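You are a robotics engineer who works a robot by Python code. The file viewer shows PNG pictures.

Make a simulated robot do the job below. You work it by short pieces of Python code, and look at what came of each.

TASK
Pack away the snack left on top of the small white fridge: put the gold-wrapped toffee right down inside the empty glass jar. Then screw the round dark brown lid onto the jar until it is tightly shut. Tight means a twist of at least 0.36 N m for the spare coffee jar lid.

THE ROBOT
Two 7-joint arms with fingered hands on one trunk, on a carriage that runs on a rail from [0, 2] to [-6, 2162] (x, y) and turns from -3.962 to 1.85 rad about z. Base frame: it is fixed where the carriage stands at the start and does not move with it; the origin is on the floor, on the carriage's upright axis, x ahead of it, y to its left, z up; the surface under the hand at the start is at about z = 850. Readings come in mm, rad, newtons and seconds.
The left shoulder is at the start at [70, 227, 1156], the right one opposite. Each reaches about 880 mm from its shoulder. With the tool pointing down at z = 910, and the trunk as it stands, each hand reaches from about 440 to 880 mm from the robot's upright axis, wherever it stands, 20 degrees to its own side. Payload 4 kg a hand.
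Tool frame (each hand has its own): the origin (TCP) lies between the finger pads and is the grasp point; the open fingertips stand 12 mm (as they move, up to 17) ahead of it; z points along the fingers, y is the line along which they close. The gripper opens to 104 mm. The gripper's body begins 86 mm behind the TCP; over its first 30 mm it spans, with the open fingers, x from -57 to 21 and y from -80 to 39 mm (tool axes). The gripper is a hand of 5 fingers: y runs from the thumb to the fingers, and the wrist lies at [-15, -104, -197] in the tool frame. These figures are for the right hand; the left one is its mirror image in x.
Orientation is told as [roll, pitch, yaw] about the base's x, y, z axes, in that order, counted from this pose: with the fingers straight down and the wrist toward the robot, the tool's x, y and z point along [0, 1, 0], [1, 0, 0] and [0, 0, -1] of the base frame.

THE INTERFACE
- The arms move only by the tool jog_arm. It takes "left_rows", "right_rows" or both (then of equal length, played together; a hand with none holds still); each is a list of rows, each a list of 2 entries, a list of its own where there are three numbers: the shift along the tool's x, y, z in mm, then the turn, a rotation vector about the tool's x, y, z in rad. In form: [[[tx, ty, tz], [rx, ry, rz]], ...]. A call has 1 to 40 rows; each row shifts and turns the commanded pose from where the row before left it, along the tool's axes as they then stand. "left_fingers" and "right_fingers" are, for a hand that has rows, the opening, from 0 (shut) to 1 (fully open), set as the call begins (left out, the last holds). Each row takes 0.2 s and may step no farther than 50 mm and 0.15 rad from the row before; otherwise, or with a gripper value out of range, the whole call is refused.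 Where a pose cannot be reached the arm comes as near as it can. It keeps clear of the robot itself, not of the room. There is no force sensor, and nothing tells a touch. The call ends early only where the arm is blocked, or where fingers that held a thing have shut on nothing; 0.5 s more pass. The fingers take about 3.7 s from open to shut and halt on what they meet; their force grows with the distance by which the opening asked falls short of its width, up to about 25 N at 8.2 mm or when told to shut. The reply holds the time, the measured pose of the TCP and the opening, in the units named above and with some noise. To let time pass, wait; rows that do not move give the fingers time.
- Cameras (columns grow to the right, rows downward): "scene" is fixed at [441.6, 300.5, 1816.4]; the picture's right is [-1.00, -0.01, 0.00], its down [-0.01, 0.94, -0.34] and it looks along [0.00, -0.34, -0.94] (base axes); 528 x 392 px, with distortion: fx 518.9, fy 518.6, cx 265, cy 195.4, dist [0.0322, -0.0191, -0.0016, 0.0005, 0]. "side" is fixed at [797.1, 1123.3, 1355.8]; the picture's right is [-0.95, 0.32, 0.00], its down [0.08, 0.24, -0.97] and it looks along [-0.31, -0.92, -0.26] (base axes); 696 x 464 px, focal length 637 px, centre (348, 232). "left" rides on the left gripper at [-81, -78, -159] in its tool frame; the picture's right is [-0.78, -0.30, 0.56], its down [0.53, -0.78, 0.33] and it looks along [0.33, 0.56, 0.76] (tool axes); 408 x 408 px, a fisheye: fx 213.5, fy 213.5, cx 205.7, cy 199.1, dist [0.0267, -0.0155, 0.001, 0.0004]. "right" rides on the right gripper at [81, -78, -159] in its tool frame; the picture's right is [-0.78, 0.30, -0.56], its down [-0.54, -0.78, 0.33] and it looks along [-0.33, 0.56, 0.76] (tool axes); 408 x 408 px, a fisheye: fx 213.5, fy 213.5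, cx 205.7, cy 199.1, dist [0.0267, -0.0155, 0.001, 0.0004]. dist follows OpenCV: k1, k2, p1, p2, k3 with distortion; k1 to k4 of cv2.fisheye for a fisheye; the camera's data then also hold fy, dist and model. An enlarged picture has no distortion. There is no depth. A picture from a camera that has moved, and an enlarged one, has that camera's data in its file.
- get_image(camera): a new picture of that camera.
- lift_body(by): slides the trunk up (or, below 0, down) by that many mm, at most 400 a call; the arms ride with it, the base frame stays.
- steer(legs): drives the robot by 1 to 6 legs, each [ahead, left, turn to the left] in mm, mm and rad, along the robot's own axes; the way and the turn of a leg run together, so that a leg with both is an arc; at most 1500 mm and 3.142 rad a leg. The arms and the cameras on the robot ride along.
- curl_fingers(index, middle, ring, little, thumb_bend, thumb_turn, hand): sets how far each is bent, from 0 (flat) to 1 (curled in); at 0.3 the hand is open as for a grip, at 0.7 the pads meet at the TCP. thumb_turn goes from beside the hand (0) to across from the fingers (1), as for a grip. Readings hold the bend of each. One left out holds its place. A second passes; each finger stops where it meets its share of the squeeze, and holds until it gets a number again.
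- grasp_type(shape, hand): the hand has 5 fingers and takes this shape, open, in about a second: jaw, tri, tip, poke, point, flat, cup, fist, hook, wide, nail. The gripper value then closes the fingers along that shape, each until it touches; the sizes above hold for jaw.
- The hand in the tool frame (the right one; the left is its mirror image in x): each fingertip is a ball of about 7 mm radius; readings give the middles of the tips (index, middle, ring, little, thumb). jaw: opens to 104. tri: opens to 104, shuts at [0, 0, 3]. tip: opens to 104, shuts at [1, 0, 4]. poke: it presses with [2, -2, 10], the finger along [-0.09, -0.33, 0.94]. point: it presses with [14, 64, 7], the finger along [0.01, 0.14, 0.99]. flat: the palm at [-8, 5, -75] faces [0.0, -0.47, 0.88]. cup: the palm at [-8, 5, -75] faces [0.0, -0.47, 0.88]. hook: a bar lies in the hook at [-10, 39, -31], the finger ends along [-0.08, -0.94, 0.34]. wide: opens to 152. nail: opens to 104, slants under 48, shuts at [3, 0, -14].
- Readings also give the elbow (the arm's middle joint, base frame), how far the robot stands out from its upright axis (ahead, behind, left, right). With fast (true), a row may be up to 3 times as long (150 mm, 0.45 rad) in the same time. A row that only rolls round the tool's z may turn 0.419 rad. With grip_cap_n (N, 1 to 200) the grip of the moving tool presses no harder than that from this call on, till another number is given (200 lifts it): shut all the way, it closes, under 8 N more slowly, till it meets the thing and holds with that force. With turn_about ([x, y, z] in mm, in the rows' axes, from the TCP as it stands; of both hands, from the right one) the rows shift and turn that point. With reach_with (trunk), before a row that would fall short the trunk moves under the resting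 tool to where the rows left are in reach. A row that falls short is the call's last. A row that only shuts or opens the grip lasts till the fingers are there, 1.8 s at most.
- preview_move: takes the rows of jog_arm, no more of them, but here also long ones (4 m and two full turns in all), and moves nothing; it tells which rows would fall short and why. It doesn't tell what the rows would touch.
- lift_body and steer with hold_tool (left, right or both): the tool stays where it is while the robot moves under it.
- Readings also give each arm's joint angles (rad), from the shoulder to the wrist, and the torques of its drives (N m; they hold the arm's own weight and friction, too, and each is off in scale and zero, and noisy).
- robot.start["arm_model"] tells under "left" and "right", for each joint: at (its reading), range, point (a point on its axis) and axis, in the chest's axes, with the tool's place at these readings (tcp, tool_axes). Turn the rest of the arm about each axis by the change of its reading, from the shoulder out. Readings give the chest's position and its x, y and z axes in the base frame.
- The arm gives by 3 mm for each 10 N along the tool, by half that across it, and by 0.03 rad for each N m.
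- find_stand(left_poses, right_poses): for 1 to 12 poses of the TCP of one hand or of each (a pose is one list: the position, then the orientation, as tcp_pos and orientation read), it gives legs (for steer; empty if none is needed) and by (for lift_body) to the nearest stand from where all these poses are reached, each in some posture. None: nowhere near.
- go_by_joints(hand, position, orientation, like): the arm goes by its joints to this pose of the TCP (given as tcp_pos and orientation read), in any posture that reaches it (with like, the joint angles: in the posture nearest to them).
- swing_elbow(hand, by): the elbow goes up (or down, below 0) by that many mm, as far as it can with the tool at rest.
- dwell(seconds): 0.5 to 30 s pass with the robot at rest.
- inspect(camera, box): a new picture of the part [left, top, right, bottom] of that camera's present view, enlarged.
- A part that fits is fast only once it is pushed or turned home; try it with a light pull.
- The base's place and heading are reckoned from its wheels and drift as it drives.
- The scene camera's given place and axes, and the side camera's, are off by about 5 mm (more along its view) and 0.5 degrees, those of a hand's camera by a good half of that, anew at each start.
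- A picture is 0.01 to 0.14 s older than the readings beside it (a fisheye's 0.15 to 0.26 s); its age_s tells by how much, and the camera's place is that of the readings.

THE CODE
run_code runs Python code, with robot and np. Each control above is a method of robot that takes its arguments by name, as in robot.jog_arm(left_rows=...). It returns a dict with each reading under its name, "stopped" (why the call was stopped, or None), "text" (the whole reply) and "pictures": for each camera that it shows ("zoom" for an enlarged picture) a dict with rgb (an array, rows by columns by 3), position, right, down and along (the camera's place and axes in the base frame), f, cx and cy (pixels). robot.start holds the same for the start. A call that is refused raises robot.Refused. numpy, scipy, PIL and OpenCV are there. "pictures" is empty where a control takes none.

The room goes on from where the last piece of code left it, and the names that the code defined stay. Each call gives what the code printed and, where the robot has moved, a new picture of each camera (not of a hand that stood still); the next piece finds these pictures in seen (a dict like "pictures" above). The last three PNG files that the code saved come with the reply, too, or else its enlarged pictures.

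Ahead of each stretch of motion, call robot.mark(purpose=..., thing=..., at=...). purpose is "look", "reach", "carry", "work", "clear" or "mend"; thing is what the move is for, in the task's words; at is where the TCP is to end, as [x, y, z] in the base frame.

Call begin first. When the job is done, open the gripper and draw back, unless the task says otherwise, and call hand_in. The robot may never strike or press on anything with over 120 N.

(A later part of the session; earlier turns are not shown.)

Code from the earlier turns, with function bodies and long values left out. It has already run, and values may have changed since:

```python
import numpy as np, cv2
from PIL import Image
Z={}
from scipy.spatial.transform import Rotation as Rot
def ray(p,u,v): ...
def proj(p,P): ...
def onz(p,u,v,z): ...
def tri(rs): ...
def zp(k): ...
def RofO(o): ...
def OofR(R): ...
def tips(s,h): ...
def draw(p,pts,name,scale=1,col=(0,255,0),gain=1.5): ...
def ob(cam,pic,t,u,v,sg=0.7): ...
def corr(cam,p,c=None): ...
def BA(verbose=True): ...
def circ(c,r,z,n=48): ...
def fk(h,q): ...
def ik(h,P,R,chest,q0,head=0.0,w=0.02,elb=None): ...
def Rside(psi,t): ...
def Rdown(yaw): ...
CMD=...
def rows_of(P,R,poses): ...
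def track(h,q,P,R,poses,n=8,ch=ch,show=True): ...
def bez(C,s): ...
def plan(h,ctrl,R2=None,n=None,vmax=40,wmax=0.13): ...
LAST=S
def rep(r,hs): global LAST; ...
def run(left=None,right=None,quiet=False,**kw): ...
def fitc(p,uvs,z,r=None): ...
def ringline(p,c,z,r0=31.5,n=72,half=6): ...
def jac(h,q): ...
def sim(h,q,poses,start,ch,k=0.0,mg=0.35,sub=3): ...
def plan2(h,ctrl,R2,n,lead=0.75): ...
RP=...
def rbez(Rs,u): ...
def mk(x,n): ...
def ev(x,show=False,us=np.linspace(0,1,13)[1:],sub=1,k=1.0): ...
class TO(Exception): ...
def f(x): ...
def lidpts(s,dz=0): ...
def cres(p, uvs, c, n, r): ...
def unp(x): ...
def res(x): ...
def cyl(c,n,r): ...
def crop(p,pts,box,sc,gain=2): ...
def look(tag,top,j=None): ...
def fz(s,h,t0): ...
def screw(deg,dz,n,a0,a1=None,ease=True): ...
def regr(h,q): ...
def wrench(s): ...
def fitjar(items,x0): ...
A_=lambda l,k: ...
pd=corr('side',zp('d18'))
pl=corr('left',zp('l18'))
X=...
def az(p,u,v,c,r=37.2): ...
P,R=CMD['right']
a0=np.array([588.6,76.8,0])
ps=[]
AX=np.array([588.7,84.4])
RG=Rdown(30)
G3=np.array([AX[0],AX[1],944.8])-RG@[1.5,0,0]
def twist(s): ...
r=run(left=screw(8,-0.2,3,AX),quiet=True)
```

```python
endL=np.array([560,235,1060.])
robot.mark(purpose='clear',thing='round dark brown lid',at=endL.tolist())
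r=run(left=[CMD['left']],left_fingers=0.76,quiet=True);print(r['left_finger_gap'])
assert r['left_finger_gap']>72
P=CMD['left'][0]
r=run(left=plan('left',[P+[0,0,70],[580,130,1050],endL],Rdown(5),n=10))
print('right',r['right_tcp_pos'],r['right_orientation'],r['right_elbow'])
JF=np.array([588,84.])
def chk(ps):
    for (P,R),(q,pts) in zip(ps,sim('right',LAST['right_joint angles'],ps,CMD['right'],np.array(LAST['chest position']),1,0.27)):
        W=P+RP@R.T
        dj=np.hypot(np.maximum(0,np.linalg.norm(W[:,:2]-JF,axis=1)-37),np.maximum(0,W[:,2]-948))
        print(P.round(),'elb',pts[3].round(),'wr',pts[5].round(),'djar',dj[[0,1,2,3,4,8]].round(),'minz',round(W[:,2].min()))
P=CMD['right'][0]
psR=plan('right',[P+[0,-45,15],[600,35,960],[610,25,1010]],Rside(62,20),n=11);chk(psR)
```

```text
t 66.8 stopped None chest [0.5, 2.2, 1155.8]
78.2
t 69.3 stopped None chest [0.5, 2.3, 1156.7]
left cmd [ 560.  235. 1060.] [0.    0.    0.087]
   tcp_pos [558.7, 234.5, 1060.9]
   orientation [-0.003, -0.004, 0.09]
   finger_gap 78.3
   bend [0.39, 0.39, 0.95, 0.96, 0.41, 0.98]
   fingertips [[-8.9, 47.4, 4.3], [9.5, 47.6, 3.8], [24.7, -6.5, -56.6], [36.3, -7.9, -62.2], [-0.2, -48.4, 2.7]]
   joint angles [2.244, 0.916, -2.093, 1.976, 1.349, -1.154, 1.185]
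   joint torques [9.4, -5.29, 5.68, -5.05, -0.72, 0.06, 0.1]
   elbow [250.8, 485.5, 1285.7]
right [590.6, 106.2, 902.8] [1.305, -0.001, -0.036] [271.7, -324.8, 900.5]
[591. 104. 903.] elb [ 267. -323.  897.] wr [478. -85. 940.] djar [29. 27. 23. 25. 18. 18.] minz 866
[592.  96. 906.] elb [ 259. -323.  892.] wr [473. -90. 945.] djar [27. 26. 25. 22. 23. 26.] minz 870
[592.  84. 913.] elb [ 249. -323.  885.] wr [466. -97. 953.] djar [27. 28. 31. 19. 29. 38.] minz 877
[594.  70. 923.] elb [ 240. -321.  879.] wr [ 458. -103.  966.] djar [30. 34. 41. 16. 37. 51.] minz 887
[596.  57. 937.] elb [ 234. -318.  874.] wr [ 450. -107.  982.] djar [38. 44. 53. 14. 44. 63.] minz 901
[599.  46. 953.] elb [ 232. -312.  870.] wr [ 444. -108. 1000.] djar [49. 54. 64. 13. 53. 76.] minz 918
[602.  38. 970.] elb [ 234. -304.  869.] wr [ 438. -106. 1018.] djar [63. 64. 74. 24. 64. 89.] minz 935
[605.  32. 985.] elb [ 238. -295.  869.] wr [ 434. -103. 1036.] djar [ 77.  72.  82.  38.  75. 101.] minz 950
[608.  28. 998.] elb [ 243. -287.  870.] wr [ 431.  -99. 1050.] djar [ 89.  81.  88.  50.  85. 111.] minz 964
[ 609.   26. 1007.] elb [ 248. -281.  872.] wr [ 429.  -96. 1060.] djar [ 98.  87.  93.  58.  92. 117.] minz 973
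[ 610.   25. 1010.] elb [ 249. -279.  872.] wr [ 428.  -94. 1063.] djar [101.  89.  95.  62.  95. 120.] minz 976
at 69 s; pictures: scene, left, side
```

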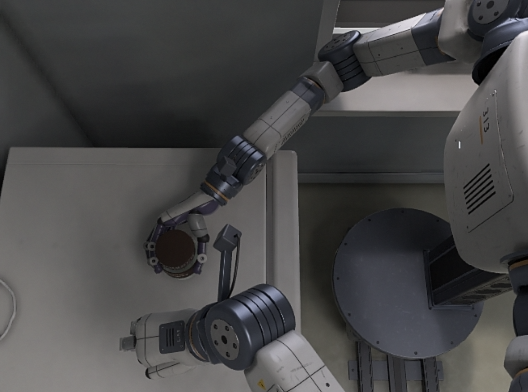

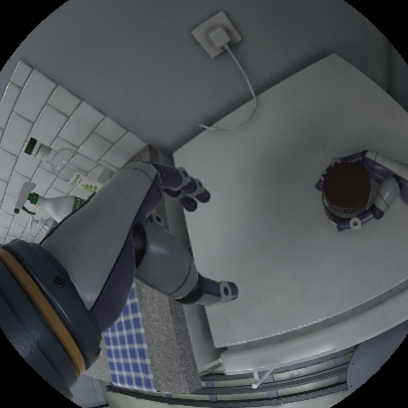

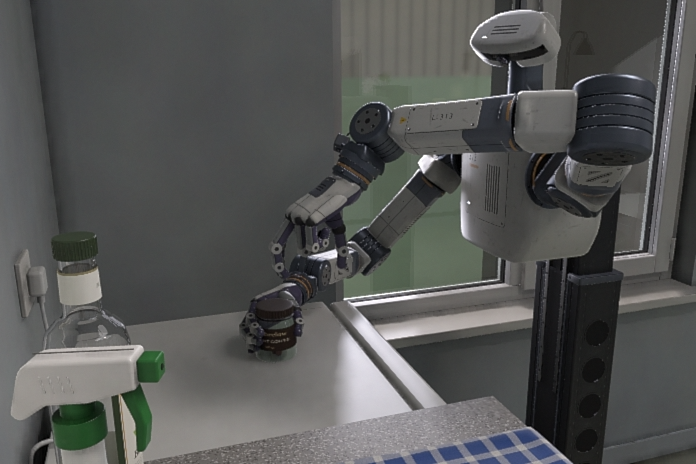

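```python
P=CMD['right'][0]
psR=plan('right',[P+[-6,-45,12],[582,35,955],[595,20,1010]],Rside(60,20),n=11);chk(psR)
assert 'every row is in reach' in robot.preview_move(right_rows=rows_of(*CMD['right'],psR))['text']
robot.mark(purpose='clear',thing='glass jar',at=psR[-1][0].tolist())
r=run(right=[CMD['right']],right_fingers=1.0,quiet=True);print(r['right_finger_gap'])
assert r['right_finger_gap']>88
r=run(right=psR)
Z['d23']=robot.inspect(camera='side',box=[236,290,316,370]);Z['s23']=robot.inspect(camera='scene',box=[135,212,215,292]);Z['r23']=robot.inspect(camera='right',box=[170,200,300,330])
draw(zp('d23'),None,'a.png',2,gain=2);draw(zp('s23'),None,'b.png',1,gain=1.8);draw(zp('r23'),None,'c.png',2,gain=1.8)
```

```text
[591. 104. 903.] elb [ 266. -323.  897.] wr [478. -85. 940.] djar [29. 26. 23. 25. 19. 18.] minz 866
[590.  95. 906.] elb [ 257. -323.  890.] wr [471. -90. 944.] djar [25. 24. 24. 23. 24. 26.] minz 869
[588.  83. 912.] elb [ 244. -322.  881.] wr [461. -97. 952.] djar [23. 24. 28. 23. 33. 39.] minz 876
[587.  69. 922.] elb [ 232. -320.  873.] wr [ 449. -103.  964.] djar [25. 29. 37. 23. 42. 53.] minz 886
[586.  55. 936.] elb [ 223. -316.  867.] wr [ 438. -106.  980.] djar [31. 38. 49. 24. 51. 66.] minz 900
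[586.  44. 952.] elb [ 219. -309.  863.] wr [ 428. -107.  999.] djar [42. 48. 60. 25. 61. 79.] minz 917
[588.  35. 969.] elb [ 220. -299.  860.] wr [ 420. -105. 1018.] djar [56. 58. 71. 32. 72. 93.] minz 934
[590.  28. 985.] elb [ 224. -290.  860.] wr [ 415. -102. 1036.] djar [ 72.  68.  79.  43.  83. 105.] minz 950
[592.  24. 998.] elb [ 229. -281.  861.] wr [ 412.  -97. 1050.] djar [ 85.  77.  87.  53.  92. 115.] minz 964
[ 594.   21. 1007.] elb [ 233. -275.  862.] wr [ 410.  -94. 1060.] djar [ 94.  84.  92.  61.  99. 122.] minz 973
[ 595.   20. 1010.] elb [ 235. -273.  863.] wr [ 409.  -93. 1063.] djar [ 97.  86.  94.  64. 101. 125.] minz 976
t 70.6 stopped None chest [0.8, 2.3, 1156.7]
103.0
t 73.3 stopped None chest [0.8, 2.3, 1156.6]
right cmd [ 595.   20. 1010.] [ 1.222 -0.    -0.524]
   tcp_pos [595.0, 20.1, 1009.7]
   orientation [1.221, 0.0, -0.52]
   finger_gap 102.9
   bend [0.3, 0.3, 0.3, 0.3, 0.3, 0.97]
   fingertips [[6.3, 59.1, 3.4], [-11.3, 59.5, 4.2], [-26.5, 59.4, 1.1], [-42.7, 57.3, -18.8], [-0.1, -58.9, 1.9]]
   joint angles [0.497, 0.227, -0.621, 2.058, 0.021, -1.094, 1.813]
   joint torques [12.37, 0.22, 2.33, 4.81, -0.43, 1.25, -0.03]
   elbow [243.8, -289.4, 869.3]
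at 73 s; pictures: scene, right, side, a.png, b.png, c.png
```

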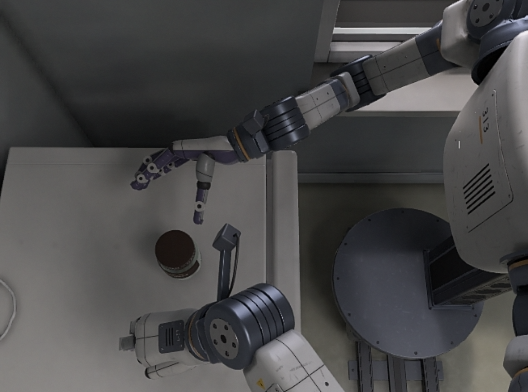

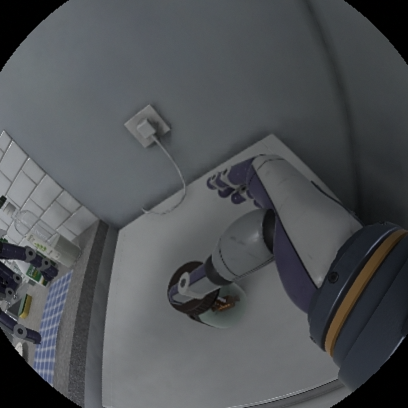

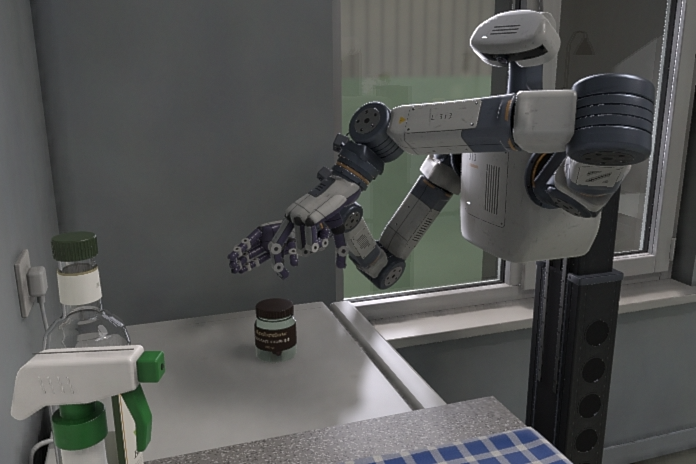

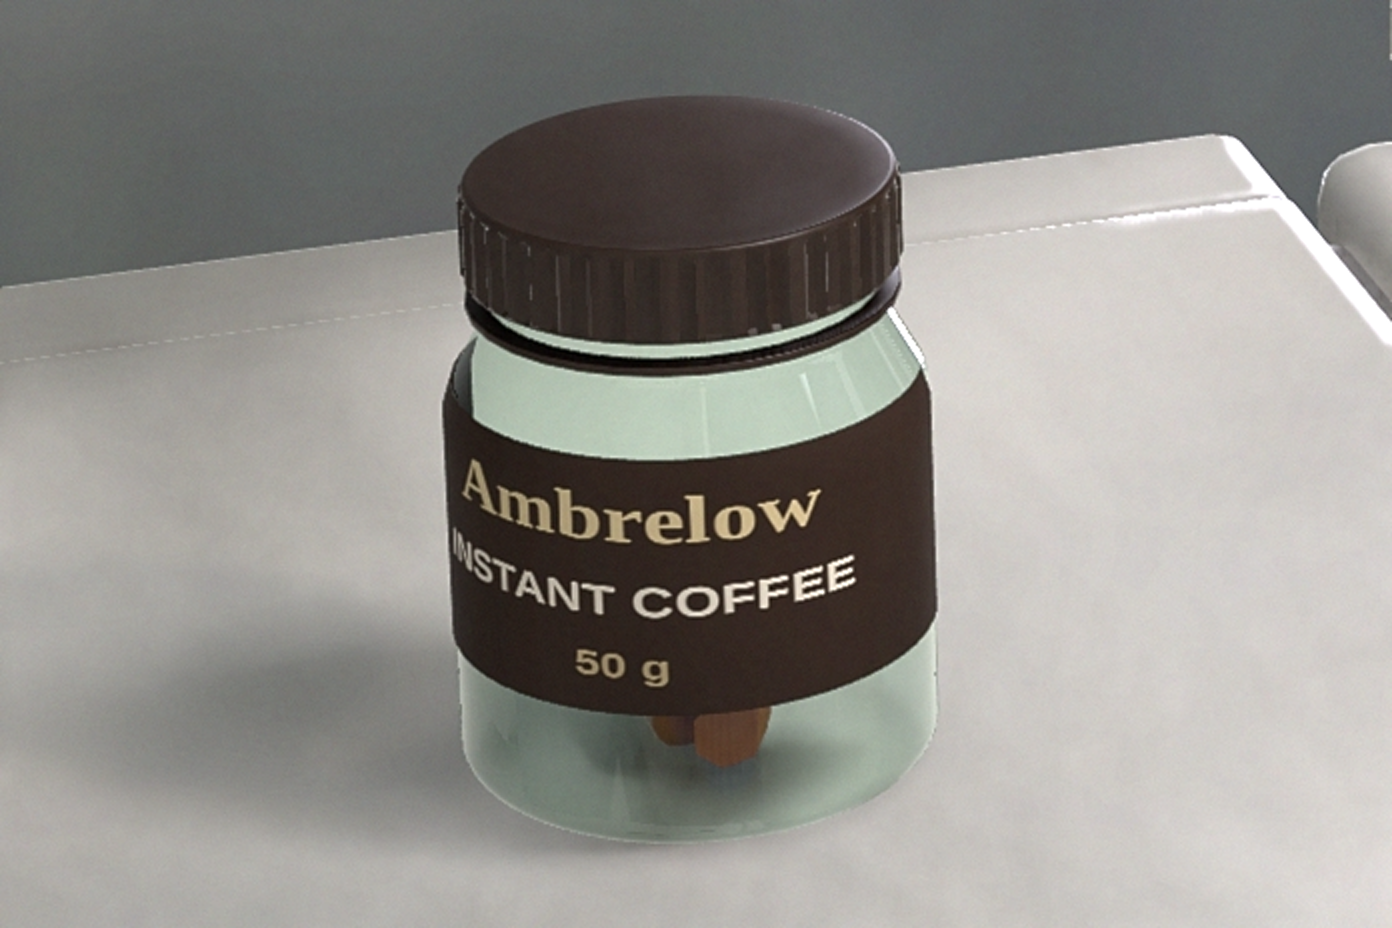

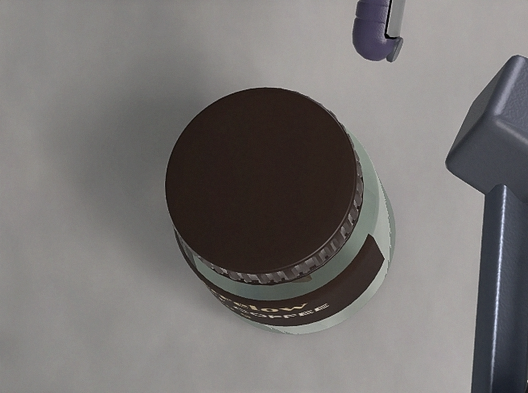

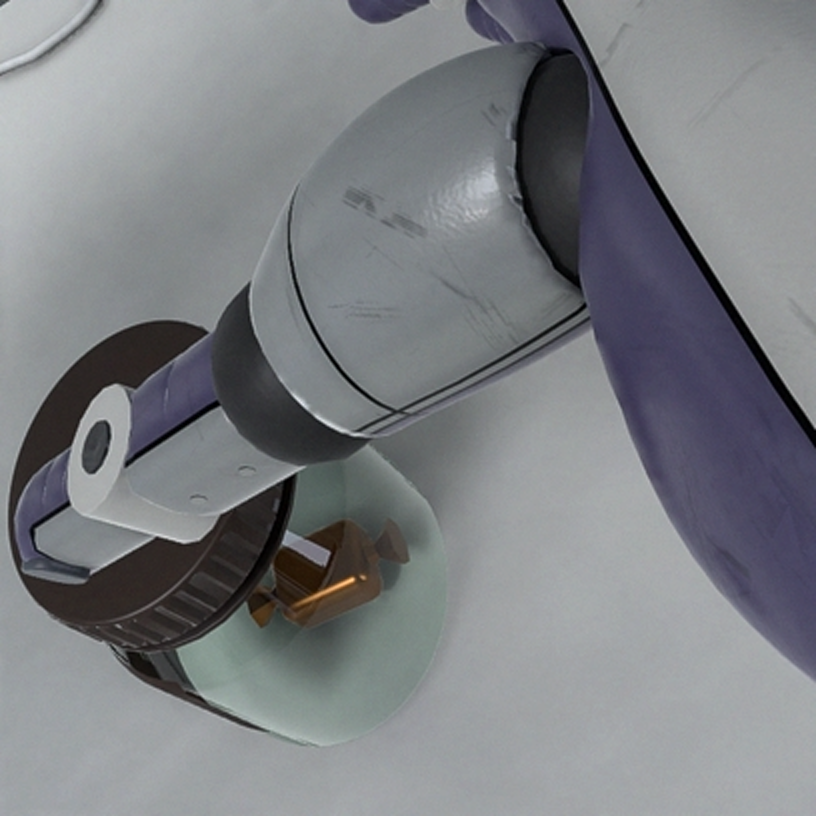

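Request:
hand_in()

```text
Handed in.
```

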